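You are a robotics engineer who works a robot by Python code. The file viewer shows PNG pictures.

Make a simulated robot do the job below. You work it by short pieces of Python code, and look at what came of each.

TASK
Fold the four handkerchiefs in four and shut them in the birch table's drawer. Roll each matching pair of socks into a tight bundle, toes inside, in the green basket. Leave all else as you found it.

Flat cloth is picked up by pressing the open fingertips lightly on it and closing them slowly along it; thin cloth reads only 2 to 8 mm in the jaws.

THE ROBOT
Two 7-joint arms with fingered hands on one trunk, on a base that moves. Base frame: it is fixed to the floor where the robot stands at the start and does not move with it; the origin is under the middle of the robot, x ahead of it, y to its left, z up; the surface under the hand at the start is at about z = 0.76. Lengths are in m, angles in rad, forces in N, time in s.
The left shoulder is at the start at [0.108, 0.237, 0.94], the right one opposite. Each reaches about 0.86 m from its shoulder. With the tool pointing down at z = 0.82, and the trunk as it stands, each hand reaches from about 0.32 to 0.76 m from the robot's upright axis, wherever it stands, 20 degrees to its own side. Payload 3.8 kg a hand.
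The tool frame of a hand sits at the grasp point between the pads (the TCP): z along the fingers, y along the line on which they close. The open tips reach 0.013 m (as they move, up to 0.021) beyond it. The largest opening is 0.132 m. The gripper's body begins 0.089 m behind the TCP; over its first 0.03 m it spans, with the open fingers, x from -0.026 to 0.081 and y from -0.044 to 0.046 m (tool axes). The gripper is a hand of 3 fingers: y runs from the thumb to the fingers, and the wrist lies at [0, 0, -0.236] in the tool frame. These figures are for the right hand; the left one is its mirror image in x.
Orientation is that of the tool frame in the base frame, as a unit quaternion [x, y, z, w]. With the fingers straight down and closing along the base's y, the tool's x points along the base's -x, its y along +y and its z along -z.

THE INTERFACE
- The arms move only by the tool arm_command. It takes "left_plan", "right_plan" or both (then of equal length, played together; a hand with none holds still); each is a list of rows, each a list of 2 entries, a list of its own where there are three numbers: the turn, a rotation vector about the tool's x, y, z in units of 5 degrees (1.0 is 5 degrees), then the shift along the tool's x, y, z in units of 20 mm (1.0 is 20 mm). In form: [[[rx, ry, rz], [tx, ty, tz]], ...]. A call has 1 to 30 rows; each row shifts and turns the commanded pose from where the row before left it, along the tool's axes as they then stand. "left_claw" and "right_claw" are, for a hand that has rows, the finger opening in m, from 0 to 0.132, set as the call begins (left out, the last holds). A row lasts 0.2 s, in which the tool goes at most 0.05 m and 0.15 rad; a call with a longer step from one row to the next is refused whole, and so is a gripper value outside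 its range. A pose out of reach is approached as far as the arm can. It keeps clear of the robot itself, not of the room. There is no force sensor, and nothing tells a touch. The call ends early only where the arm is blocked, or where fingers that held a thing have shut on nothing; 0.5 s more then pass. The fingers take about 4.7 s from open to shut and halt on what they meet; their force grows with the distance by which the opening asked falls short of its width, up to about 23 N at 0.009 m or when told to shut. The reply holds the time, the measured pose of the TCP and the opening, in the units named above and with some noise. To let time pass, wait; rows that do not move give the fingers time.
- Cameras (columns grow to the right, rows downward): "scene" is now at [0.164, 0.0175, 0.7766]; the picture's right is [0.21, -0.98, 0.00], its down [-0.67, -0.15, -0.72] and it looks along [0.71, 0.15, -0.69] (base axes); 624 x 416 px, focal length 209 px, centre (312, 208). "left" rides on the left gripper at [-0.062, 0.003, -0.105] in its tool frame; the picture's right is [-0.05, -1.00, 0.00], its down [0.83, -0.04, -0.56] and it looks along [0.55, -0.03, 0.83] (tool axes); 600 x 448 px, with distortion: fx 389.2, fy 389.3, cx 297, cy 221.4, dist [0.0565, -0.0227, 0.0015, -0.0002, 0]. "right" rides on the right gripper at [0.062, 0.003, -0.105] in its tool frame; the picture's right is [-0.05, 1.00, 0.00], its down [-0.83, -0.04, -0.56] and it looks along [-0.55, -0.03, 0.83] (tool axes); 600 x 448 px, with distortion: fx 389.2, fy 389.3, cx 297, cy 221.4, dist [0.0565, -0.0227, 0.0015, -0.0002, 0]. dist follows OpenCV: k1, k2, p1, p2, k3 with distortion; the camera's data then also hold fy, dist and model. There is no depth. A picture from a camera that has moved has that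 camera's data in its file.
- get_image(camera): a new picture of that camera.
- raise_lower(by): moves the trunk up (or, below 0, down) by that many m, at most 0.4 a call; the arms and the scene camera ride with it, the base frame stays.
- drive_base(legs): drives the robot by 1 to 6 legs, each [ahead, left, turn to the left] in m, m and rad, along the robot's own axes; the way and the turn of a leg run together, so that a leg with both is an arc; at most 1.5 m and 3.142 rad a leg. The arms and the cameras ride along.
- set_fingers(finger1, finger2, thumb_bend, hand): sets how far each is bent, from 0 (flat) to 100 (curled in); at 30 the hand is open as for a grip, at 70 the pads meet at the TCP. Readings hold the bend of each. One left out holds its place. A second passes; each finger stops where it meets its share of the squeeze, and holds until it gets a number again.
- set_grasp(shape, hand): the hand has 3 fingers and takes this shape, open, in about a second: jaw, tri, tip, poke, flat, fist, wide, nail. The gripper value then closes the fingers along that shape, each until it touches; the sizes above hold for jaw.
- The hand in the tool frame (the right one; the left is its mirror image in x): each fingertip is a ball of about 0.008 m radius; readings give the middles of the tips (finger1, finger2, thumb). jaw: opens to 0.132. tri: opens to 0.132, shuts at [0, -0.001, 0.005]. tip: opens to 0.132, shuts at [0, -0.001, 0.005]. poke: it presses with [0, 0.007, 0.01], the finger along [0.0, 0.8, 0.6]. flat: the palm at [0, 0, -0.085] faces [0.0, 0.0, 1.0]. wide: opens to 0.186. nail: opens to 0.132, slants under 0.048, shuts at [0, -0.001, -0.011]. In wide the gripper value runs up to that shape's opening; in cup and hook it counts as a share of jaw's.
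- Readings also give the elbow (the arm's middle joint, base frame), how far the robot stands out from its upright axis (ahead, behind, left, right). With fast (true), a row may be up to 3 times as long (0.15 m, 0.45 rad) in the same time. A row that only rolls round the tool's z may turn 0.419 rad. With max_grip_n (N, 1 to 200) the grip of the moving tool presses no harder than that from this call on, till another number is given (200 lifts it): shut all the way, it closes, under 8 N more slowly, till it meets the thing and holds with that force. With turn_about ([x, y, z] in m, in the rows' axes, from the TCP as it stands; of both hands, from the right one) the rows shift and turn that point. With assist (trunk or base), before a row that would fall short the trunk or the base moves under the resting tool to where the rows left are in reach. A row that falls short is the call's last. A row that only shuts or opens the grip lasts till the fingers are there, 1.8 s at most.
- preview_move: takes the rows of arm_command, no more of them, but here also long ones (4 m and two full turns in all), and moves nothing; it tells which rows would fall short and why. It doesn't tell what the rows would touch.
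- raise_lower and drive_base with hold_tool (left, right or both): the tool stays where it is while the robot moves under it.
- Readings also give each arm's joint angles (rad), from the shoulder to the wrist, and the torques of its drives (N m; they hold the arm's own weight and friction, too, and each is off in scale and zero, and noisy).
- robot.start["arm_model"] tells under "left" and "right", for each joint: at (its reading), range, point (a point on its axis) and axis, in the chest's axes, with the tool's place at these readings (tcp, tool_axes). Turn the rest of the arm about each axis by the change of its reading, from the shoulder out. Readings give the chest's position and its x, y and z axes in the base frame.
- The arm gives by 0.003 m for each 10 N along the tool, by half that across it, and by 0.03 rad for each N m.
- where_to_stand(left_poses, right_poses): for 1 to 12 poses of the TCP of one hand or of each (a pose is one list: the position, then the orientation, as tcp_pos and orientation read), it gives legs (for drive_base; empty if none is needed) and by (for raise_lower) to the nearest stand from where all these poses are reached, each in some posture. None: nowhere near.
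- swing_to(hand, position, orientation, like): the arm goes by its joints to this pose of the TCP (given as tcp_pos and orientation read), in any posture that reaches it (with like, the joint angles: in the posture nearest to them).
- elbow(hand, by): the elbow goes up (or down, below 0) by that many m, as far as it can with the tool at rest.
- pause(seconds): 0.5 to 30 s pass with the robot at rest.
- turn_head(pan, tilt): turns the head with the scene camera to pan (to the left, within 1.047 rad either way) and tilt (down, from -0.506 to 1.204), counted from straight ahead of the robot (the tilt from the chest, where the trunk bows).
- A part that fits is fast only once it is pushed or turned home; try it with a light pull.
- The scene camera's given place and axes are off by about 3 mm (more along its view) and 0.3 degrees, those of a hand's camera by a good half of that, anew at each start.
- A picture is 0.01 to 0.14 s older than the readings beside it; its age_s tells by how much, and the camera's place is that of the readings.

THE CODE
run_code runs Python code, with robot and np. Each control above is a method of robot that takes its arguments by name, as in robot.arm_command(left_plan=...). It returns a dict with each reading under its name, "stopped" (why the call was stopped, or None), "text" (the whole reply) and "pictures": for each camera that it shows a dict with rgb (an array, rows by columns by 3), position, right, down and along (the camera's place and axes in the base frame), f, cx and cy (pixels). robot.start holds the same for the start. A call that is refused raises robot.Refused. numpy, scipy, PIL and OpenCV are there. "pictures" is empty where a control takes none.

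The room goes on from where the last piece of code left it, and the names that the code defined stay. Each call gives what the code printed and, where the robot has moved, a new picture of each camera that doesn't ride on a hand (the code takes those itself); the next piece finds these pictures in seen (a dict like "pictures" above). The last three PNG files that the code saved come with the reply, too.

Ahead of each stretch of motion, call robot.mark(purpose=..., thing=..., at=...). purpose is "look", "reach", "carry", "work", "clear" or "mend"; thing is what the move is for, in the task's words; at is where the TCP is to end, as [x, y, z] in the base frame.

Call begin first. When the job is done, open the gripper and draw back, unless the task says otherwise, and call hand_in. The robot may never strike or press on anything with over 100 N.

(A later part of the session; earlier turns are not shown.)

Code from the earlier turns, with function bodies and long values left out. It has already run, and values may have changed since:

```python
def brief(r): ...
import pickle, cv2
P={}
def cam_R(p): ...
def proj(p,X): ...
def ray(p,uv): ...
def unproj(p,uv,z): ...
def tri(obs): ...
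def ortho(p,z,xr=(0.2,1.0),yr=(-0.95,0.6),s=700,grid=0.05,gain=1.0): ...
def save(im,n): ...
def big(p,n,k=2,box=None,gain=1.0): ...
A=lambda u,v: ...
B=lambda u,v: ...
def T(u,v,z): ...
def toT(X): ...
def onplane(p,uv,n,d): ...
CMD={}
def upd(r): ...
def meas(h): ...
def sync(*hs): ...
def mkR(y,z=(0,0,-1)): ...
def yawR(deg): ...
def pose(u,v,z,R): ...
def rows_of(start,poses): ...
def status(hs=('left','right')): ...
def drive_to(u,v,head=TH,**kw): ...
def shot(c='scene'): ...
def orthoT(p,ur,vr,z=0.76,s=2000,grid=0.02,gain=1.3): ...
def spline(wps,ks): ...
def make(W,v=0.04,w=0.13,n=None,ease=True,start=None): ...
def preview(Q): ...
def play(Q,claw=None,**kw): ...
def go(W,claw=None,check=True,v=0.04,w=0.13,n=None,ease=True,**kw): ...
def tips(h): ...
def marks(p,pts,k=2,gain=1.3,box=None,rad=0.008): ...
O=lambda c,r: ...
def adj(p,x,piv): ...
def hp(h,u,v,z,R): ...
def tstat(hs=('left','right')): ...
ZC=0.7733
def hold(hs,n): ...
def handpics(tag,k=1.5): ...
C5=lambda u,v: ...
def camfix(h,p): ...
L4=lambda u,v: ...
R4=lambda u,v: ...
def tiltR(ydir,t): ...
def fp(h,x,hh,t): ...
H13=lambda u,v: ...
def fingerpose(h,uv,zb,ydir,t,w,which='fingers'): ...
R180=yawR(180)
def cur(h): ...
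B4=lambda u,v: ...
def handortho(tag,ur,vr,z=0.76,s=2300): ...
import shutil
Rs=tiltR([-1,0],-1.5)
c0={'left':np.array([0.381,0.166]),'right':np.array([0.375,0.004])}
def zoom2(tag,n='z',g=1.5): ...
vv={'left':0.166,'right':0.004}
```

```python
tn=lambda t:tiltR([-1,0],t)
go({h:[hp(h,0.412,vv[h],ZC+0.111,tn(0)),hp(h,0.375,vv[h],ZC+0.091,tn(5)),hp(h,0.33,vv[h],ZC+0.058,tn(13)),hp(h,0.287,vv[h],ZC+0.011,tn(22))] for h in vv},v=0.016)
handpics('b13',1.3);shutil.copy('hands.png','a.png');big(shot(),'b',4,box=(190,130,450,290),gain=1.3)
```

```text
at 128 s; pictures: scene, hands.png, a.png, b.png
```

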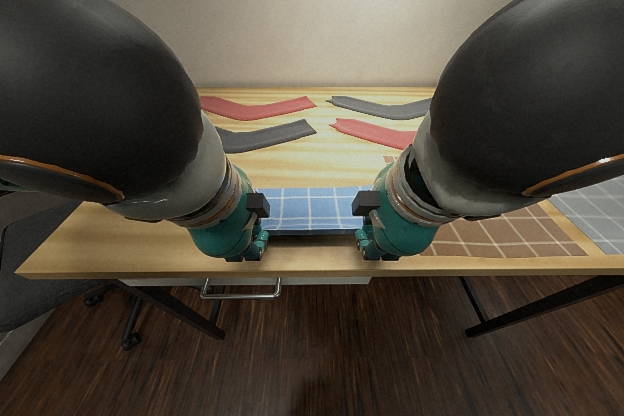

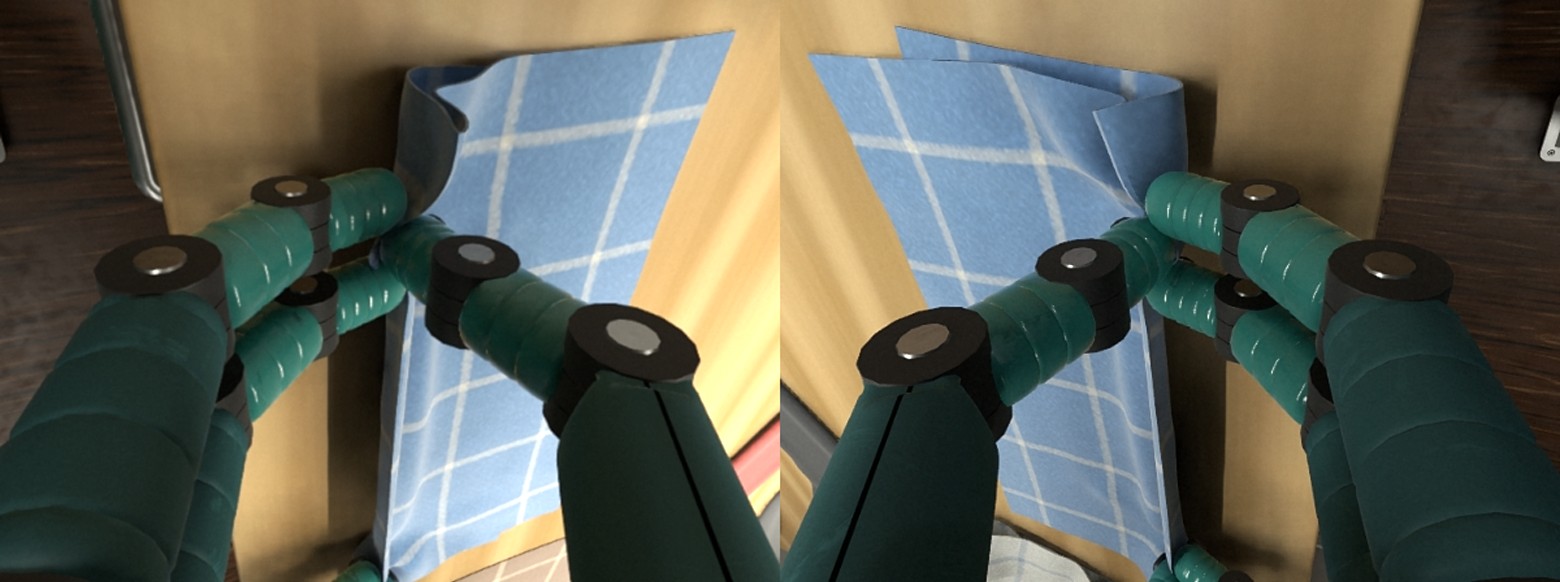

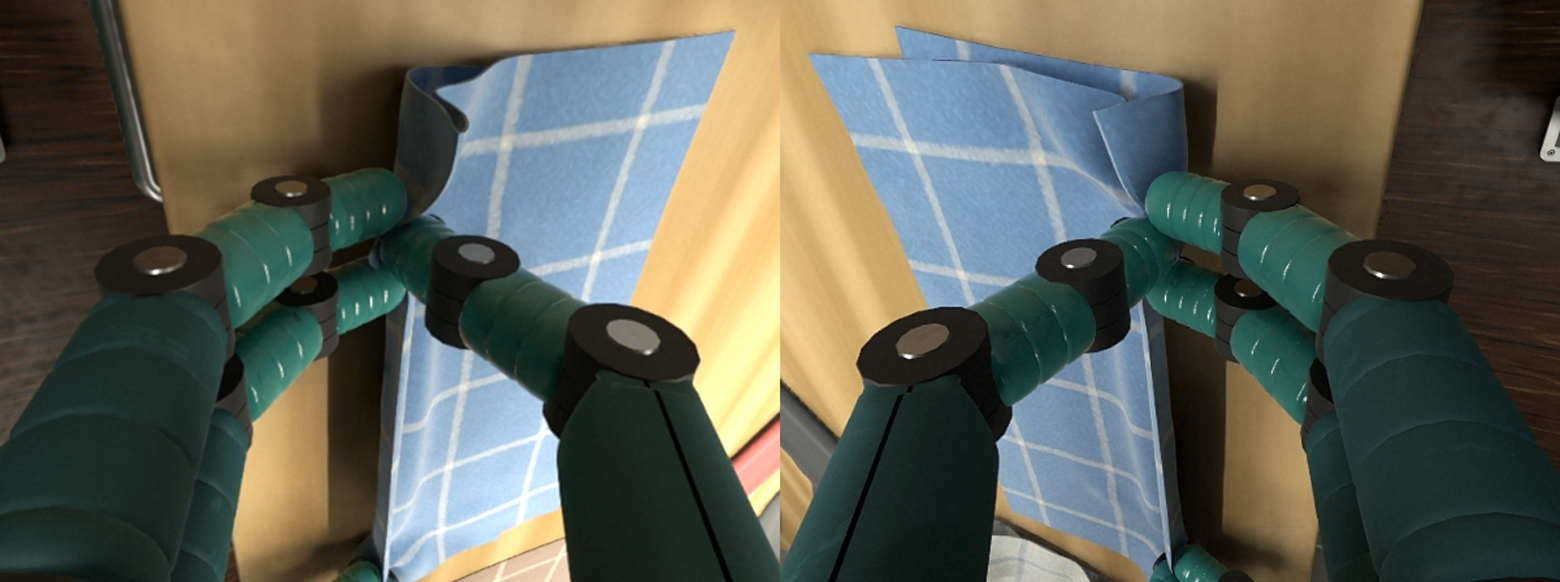

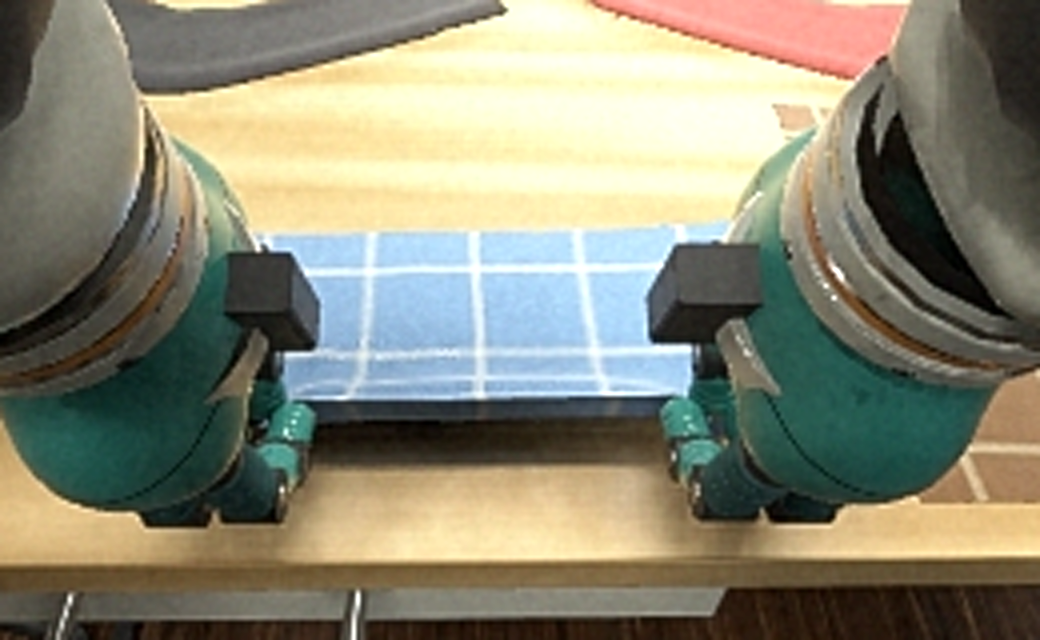

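```python
robot.mark(purpose='clear',thing='blue handkerchief',at=T(0.33,-0.008,0.84).tolist())
Q1=make({h:[hp(h,0.278,vv[h],ZC+0.011,tn(15)),hp(h,0.25,vv[h],ZC+0.006,tn(3)),hp(h,0.25,vv[h],ZC+0.03,tn(0)),hp(h,0.33,vv[h],ZC+0.075,tn(0))] for h in vv},v=0.018,w=0.07)
Q={h:[CMD[h]]*2+Q1[h] for h in Q1};t=preview(Q);print(t[:200])
if 'every row' in t:
    play(Q,claw={'left':0.023,'right':0.023});tstat()
    handpics('b14',1.3)
    robot.mark(purpose='reach',thing='brown handkerchief',at=T(0.38,-0.29,0.84).tolist())
    drive_to(-0.07,-0.203)
    p=shot();P['r0']=p;save(orthoT(p,(0.22,0.56),(-0.36,0.24),s=2400),'a')
```

```text
every row is in reach
left fingertips at the last pose, as now bent (base frame): [[0.349, 0.12, 0.839], [0.347, 0.096, 0.84], [0.357, 0.106, 0.841]]
right fingertips at the last pose, as now bent (ba
left true uvz [0.3306 0.1659 0.8485] err [ 0.6 -0.1  0.2] rot err [ 0.1  0.1 -0. ] open 0.024 tips [[-12.3, 20.1, 5.0], [12.2, 20.7, 5.9], [-0.5, -21.2, 3.4]] tq [13.23, 3.32, 5.67, 2.98, -0.01, -0.08, 0.05]
right true uvz [0.3301 0.0029 0.8482] err [ 0.1 -1.1 -0.1] rot err [0.  0.  0.2] open 0.0234 tips [[11.7, 20.6, 4.9], [-11.8, 18.9, 5.8], [-0.5, -19.9, 3.9]] tq [13.38, 4.57, 6.79, 1.06, -0.08, 0.04, 0.11]
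base uv [-0.066 -0.197  0.   ] head 0.7
at 136 s; pictures: scene, hands.png, a.png
```

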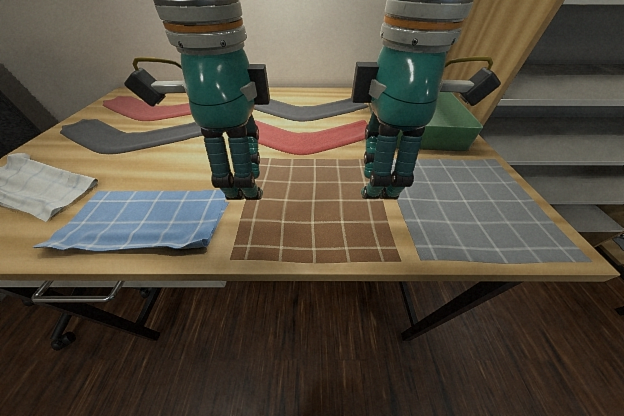

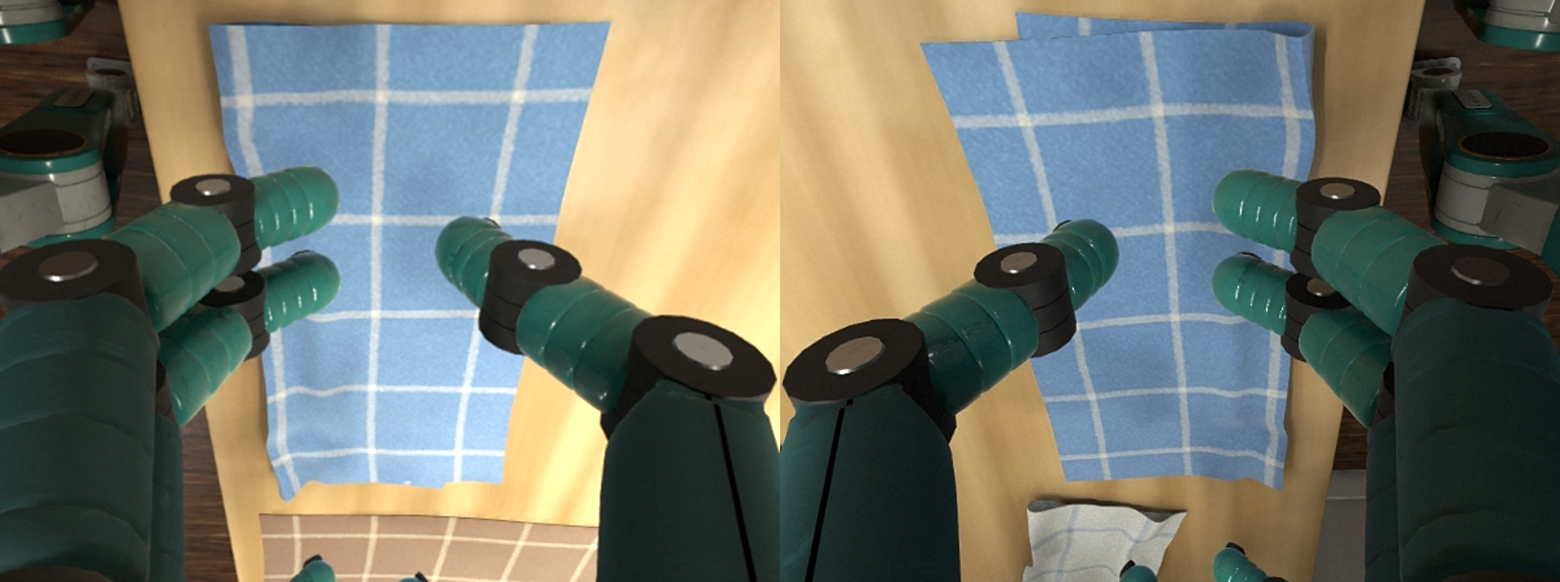

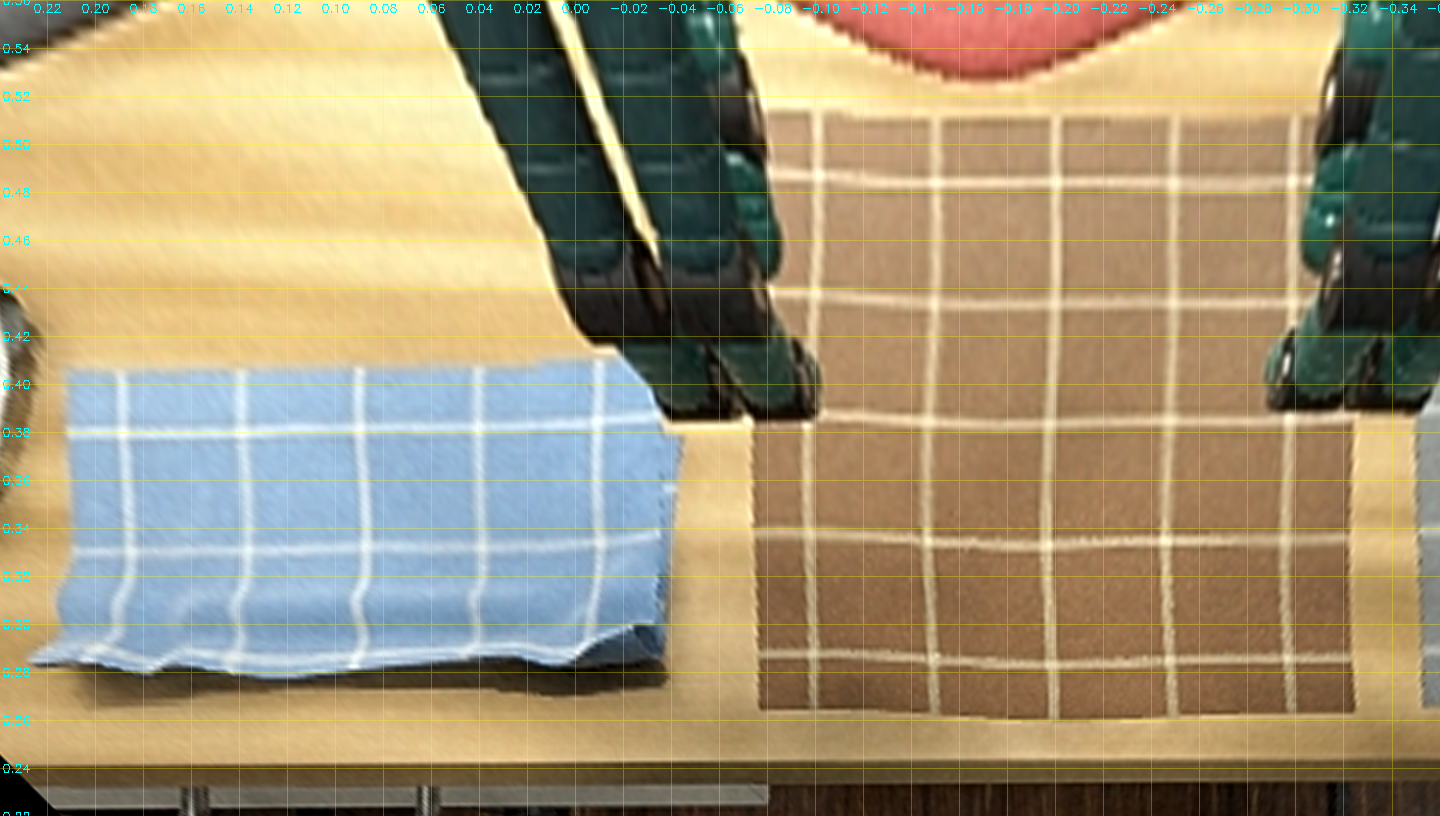

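```python
c0={'left':np.array([0.395,-0.114]),'right':np.array([0.393,-0.284])}
robot.mark(purpose='reach',thing='brown handkerchief',at=T(0.393,-0.296,0.771).tolist())
go({h:[hp(h,c0[h][0]-0.002,c0[h][1],0.792,Rs),hp(h,*c0[h],0.7713,Rs)] for h in c0},claw={'left':0.026,'right':0.026},v=0.014)
tstat();handortho('r1',(0.32,0.46),(-0.35,-0.05),s=2600)
```

```text
left true uvz [ 0.3954 -0.1152  0.7738] err [ 0.4 -1.2  2.5] rot err [ 0.1 -0.1 -0. ] open 0.0266 tips [[-12.4, 21.2, 4.6], [12.5, 20.8, 4.5], [0.0, -21.2, 3.1]] tq [10.31, 2.69, 3.4, 2.58, 0.38, -0.17, 0.04]
right true uvz [ 0.3931 -0.2843  0.7732] err [ 0.1 -0.3  1.9] rot err [0.3 0.  0. ] open 0.0268 tips [[11.7, 21.3, 5.2], [-11.8, 21.2, 4.2], [-0.3, -21.5, 3.8]] tq [12.61, 4.23, 4.53, 1.83, 0.18, 0.04, 0.01]
at 138 s; pictures: scene, ho.png
```

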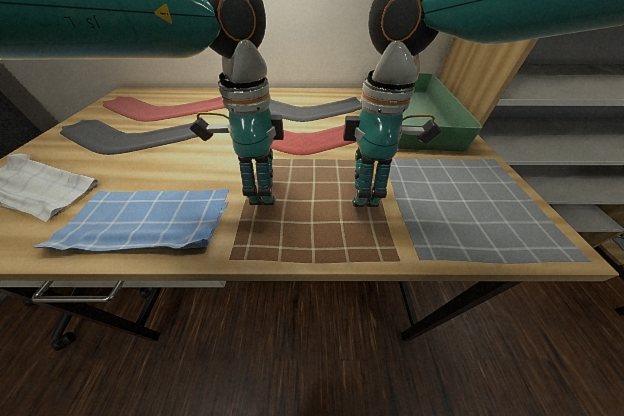

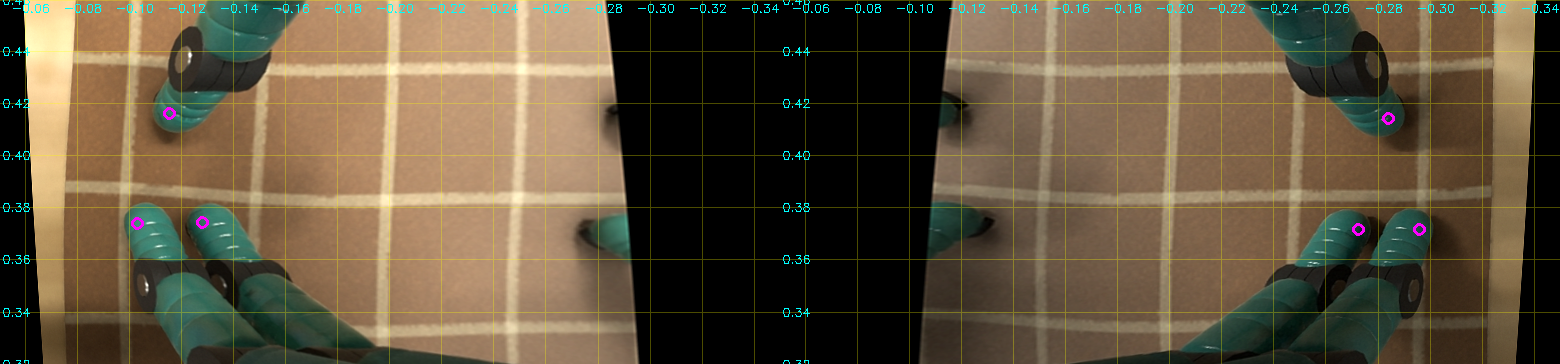

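```python
go({h:[hp(h,c0[h][0]-0.013,c0[h][1],0.7713,Rs)] for h in c0},claw={'left':0.002,'right':0.002},n=5,ease=False)
tstat();handpics('r2',1.3);zoom2('r2',g=1.8)
```

```text
left true uvz [ 0.3833 -0.1155  0.775 ] err [ 1.3 -1.5  3.7] rot err [ 0.4 -0.2  0. ] open 0.0 tips [[-12.1, 4.8, 6.7], [11.7, 5.1, 5.6], [0.2, -9.9, 4.6]] tq [9.66, 3.04, 2.79, 2.21, 0.52, 0.34, 0.05]
right true uvz [ 0.3805 -0.2842  0.7739] err [ 0.5 -0.2  2.6] rot err [ 0.3 -0.1  0. ] open 0.0 tips [[11.7, 5.5, 5.8], [-12.3, 3.8, 6.1], [0.1, -5.2, 4.6]] tq [11.64, 3.83, 3.85, 0.34, 0.02, -0.17, -0.04]
at 140 s; pictures: scene, hands.png, z.png
```

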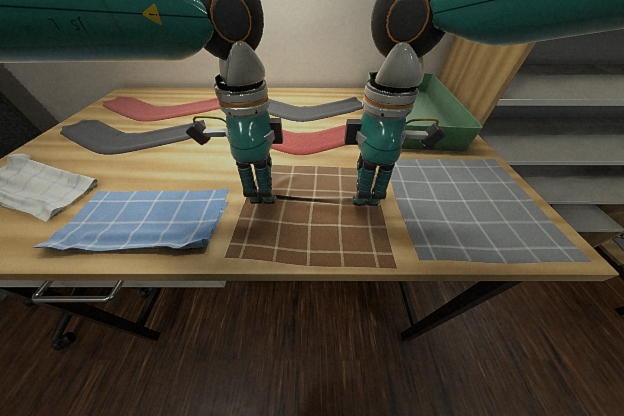

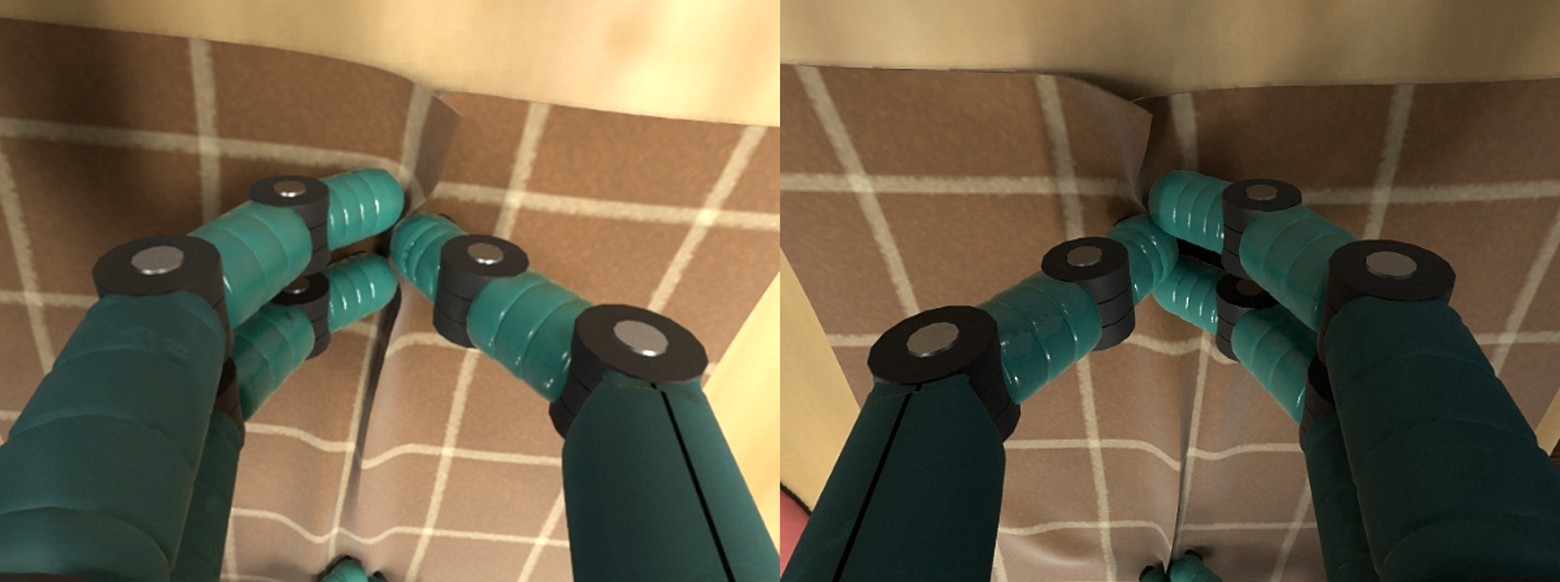

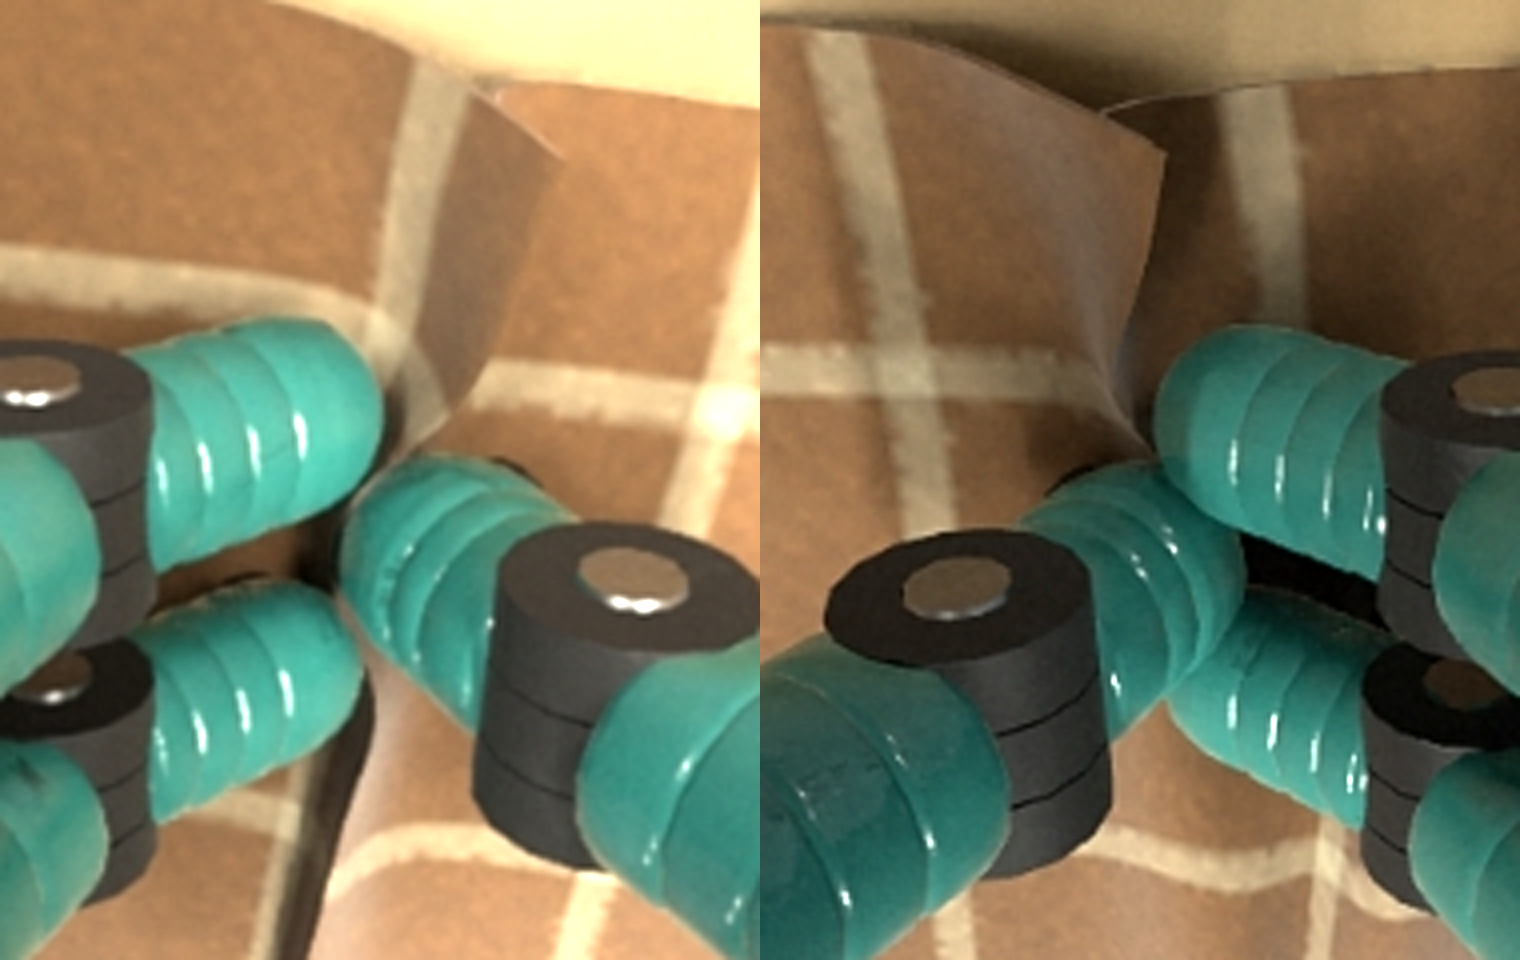

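```python
robot.mark(purpose='work',thing='brown handkerchief',at=T(0.28,-0.296,0.785).tolist())
go({h:[hp(h,c0[h][0]-0.013,c0[h][1],ZC+0.03,Rs)] for h in c0},v=0.008)
tstat();handpics('r3',1.3);big(shot(),'b',5,box=(210,130,430,280),gain=1.5)
```

```text
left true uvz [ 0.382  -0.115   0.8038] err [-0.  -1.   0.5] rot err [ 0.  -0.2 -0.1] open 0.0 tips [[-12.2, 2.8, 6.0], [11.5, -0.9, 4.0], [-0.8, -8.1, 3.2]] tq [13.8, 3.06, 5.6, 2.77, 0.09, -0.01, 0.03]
right true uvz [ 0.3804 -0.2844  0.803 ] err [ 0.4 -0.4 -0.3] rot err [0.1 0.  0.2] open 0.0 tips [[11.2, 1.2, 3.8], [-12.1, 1.9, 3.8], [0.5, -2.1, 0.9]] tq [14.01, 3.96, 6.73, 1.84, -0.04, -0.02, -0.01]
at 143 s; pictures: scene, hands.png, b.png
```

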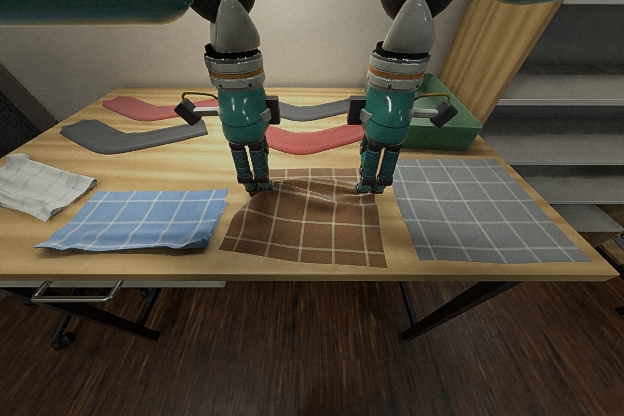

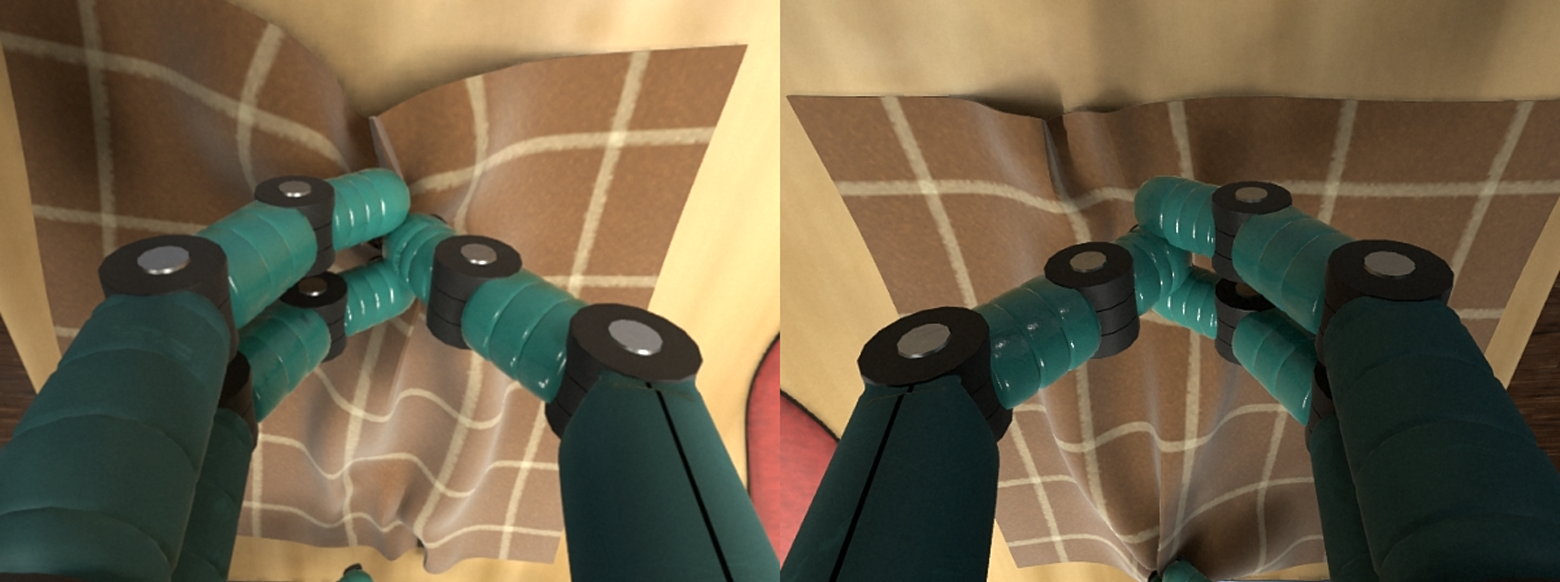

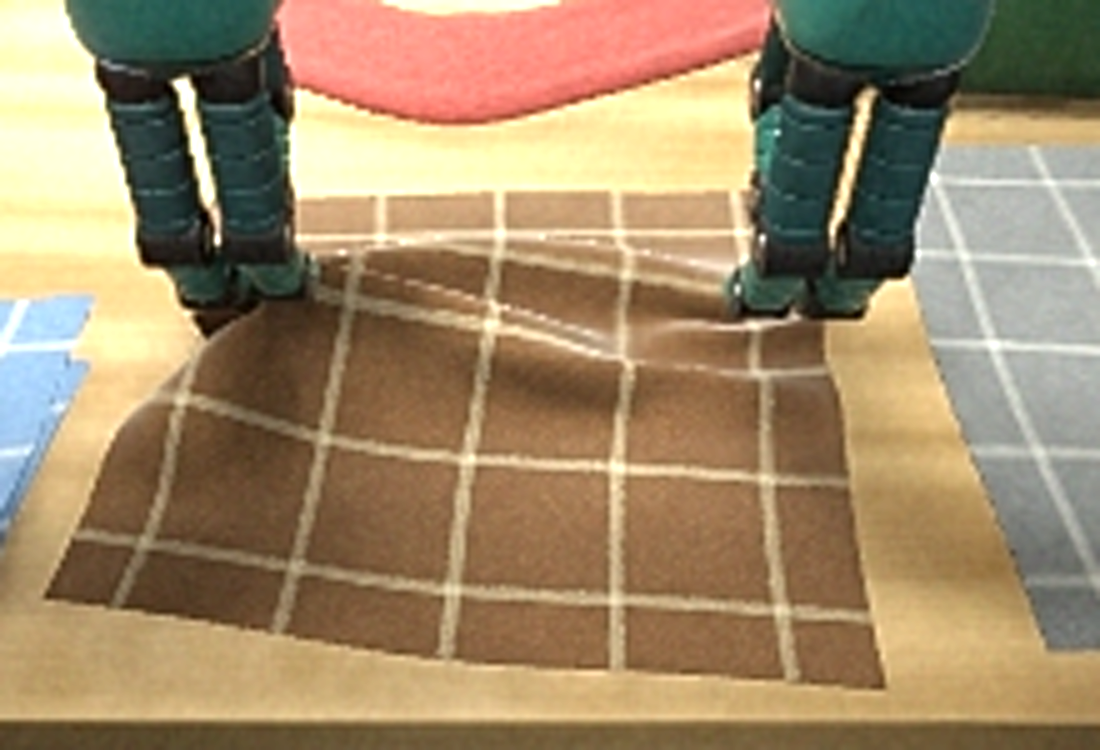

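```python
handortho('r3',(0.30,0.48),(-0.35,-0.05),s=2600)
big(P['r3right'],'a',3,box=(100,60,460,448),gain=1.9)
```

```text
at 146 s; pictures: ho.png, a.png
```

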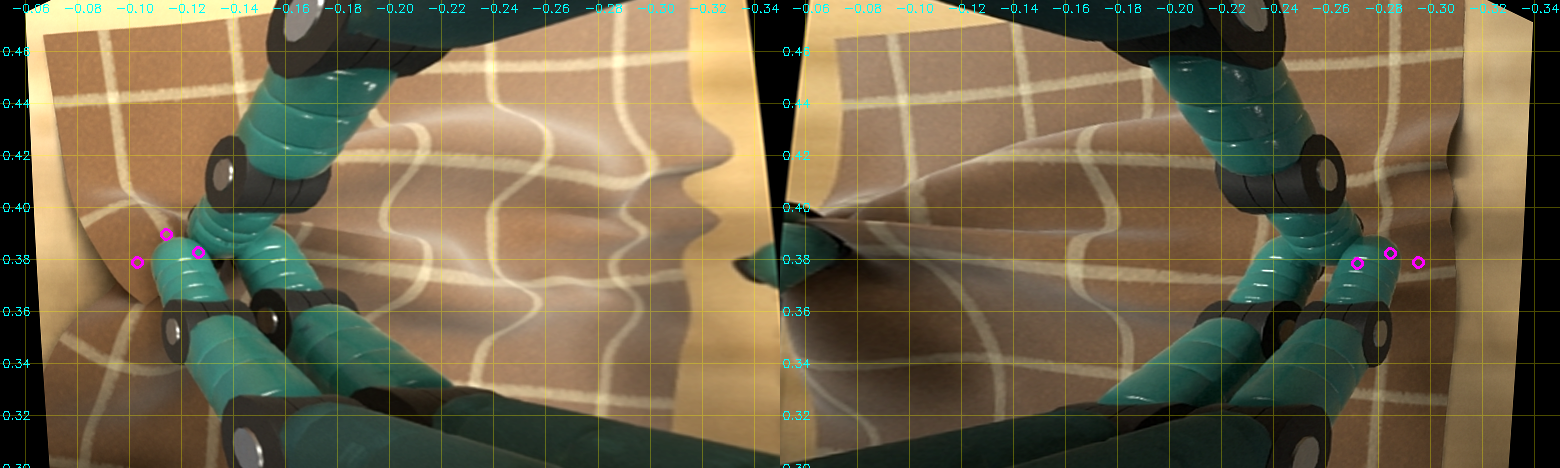

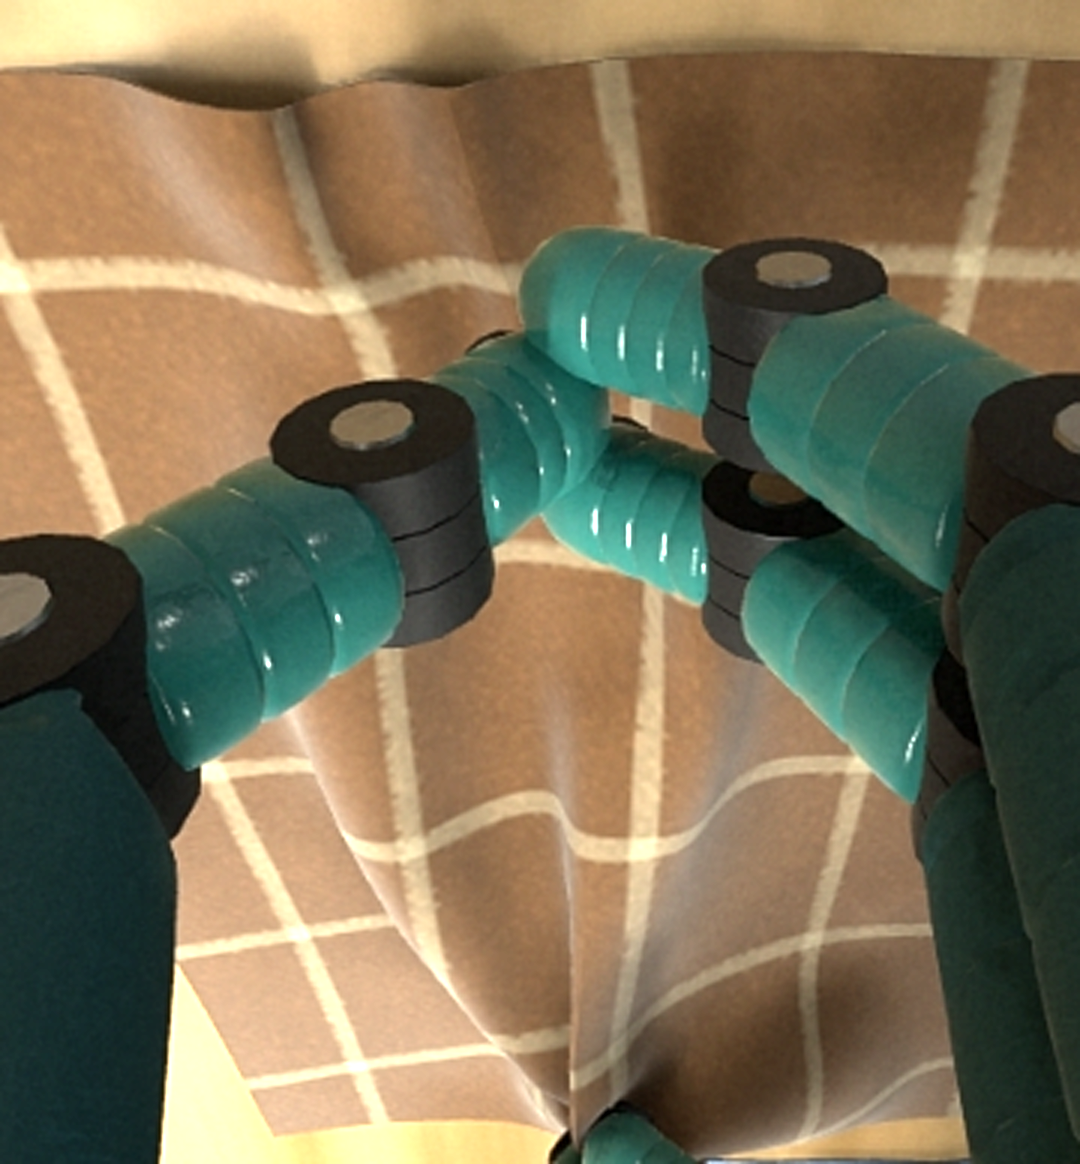

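```python
robot.mark(purpose='mend',thing='brown handkerchief',at=T(0.36,-0.276,0.771).tolist())
c0['right']=np.array([0.375,-0.264])
go({'right':[hp('right',*c0['right'],0.795,Rs)]},claw={'right':0.031},n=6)
go({'right':[hp('right',*c0['right'],0.7713,Rs)]},v=0.008)
tstat(['right']);q=shot('right');big(q,'a',3,box=(100,40,500,400),gain=1.9)
```

```text
right true uvz [ 0.3752 -0.2635  0.773 ] err [0.2 0.5 1.7] rot err [ 0.4 -0.1  0. ] open 0.0308 tips [[12.2, 24.3, 5.4], [-12.4, 23.0, 5.0], [-0.6, -24.3, 4.0]] tq [10.75, 3.8, 4.31, 1.83, 0.16, -0.03, 0.04]
at 149 s; pictures: scene, a.png
```

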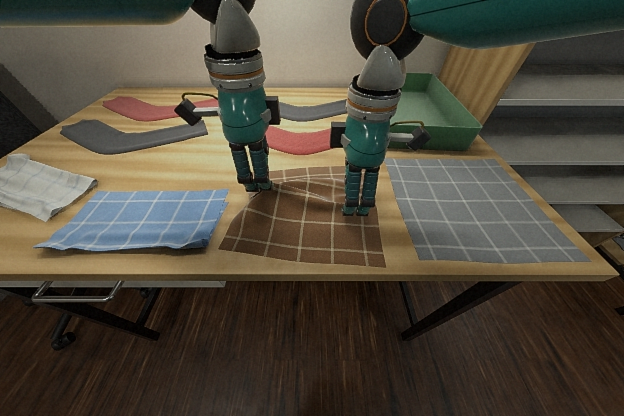

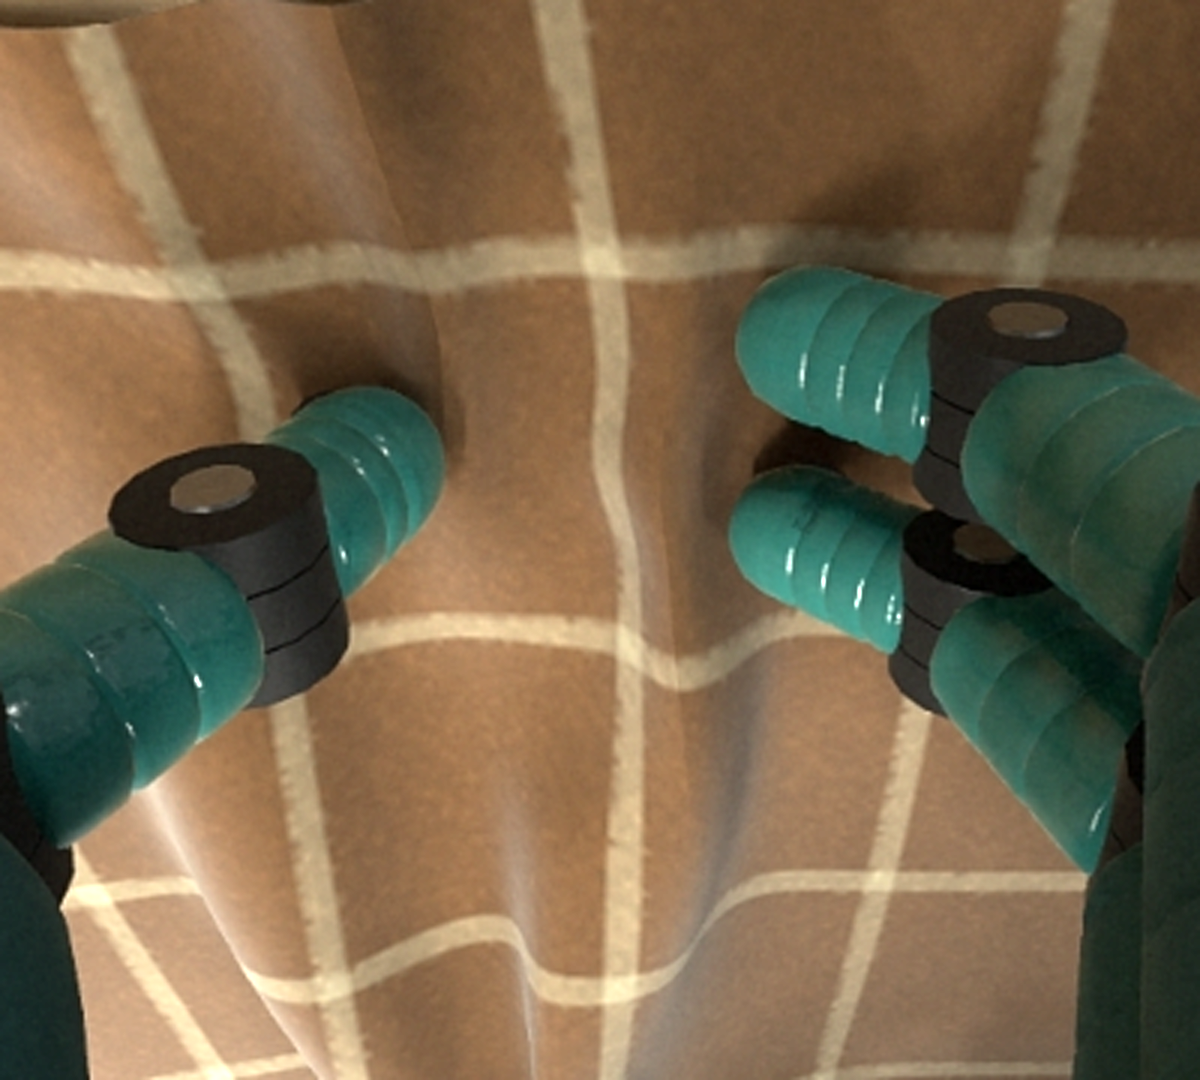

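```python
c0['right']=np.array([0.372,-0.262])
go({'right':[hp('right',0.374,-0.263,0.783,Rs)]},v=0.008)
go({'right':[hp('right',*c0['right'],0.780,Rs),hp('right',*c0['right'],0.7713,Rs)]},claw={'right':0.025},v=0.004)
tstat(['right']);q=shot('right');big(q,'a',2,box=(100,40,500,400),gain=1.9)
go({'right':[hp('right',c0['right'][0]-0.002,c0['right'][1],0.7713,Rs)]},claw={'right':0.003},n=5,ease=False)
tstat();handpics('r4',1.3);zoom2('r4',g=1.8)
```

```text
right true uvz [ 0.372  -0.2612  0.7727] err [0.  0.8 1.4] rot err [0.3 0.  0.2] open 0.0246 tips [[11.5, 19.1, 5.0], [-11.9, 19.2, 6.8], [0.4, -21.2, 3.2]] tq [11.54, 2.47, 4.51, 1.23, 0.11, 0.22, -0.03]
left true uvz [ 0.3816 -0.115   0.8036] err [-0.4 -1.   0.3] rot err [ 0.  -0.2 -0.1] open 0.0 tips [[-12.1, 2.1, 5.0], [12.1, -3.4, 2.9], [-0.8, -0.9, 0.9]] tq [13.8, 2.88, 5.61, 2.76, 0.09, 0.0, 0.04]
right true uvz [ 0.37   -0.2617  0.7719] err [-0.   0.3  0.6] rot err [0.1 0.  0.2] open 0.0016 tips [[12.6, 7.1, 3.6], [-12.7, 5.2, 5.7], [-0.1, -8.0, 3.1]] tq [13.1, 4.22, 5.37, 1.23, 0.0, -0.04, -0.02]
at 158 s; pictures: scene, a.png, hands.png, z.png
```

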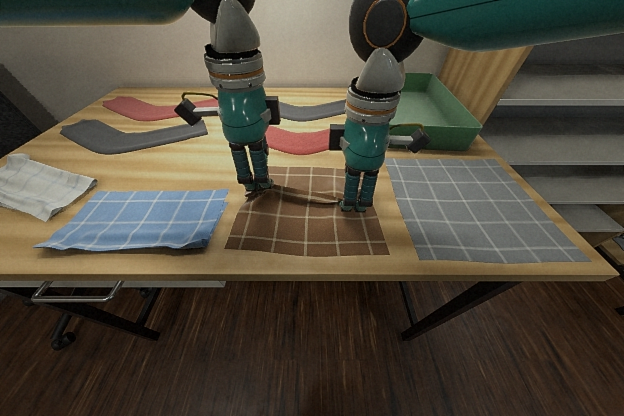

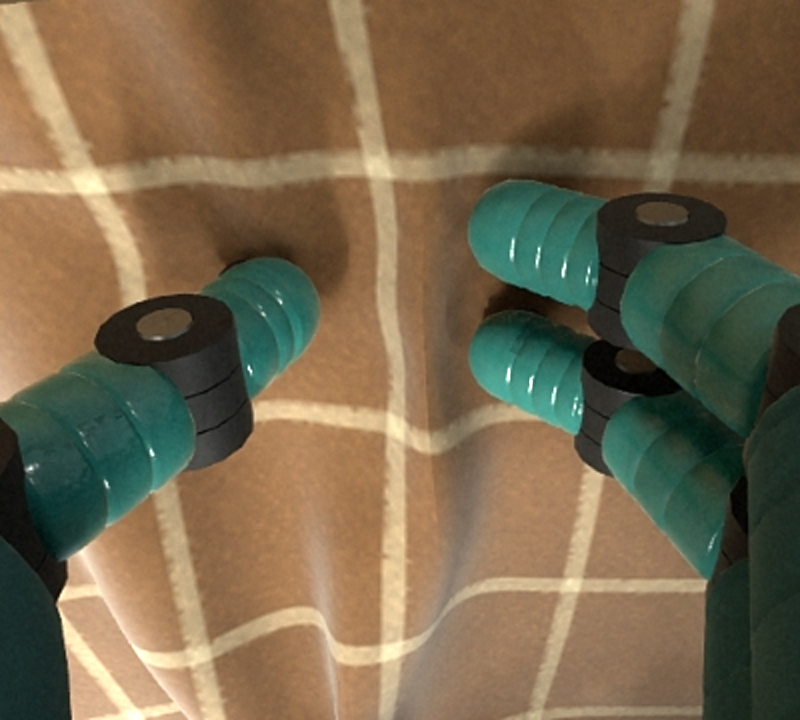

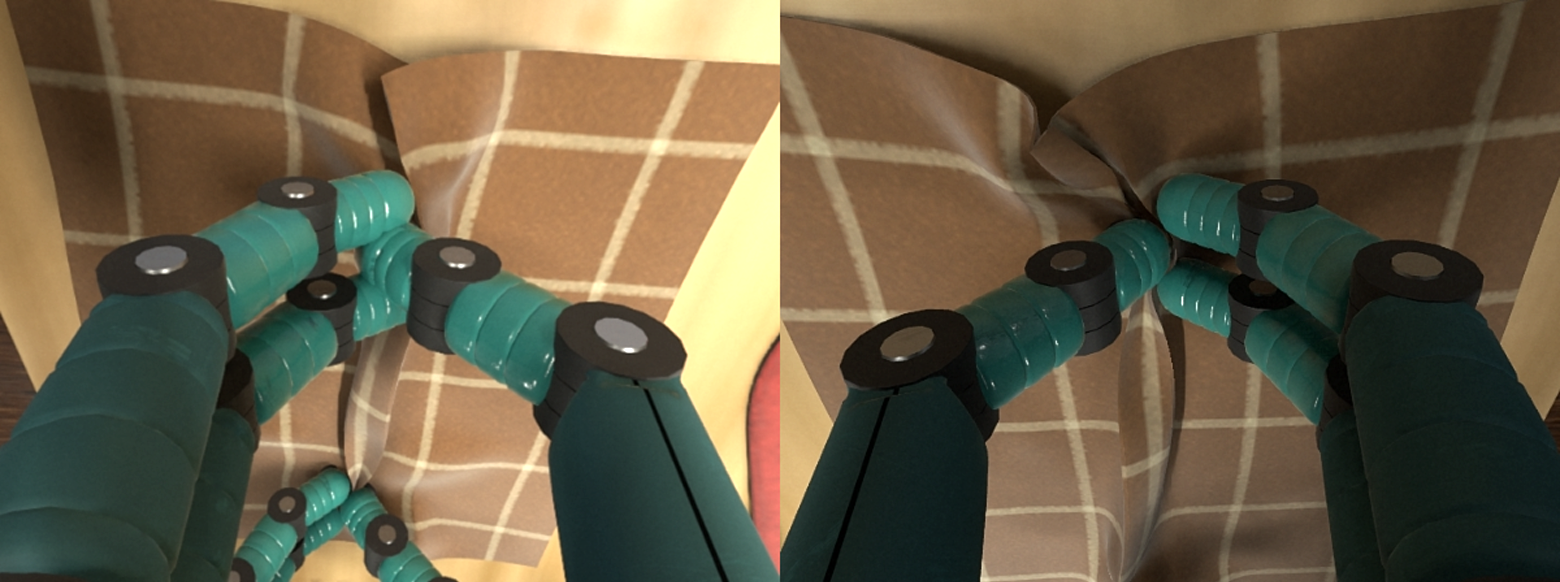

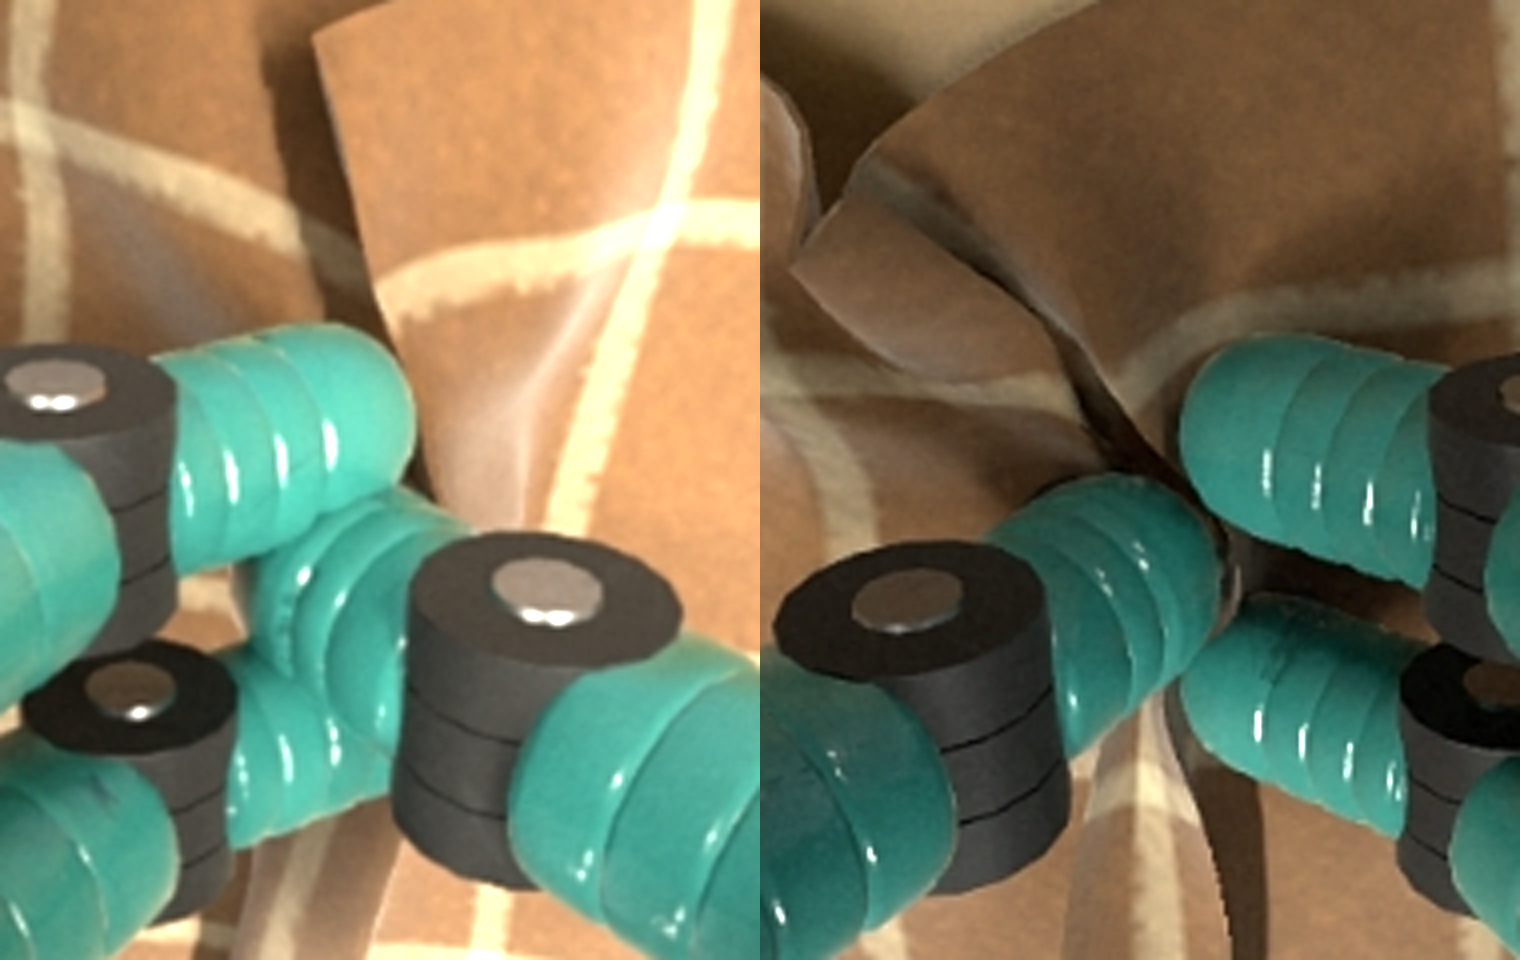

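```python
handortho('r4',(0.30,0.46),(-0.33,-0.05),s=2700)
```

```text
at 158 s; pictures: ho.png
```

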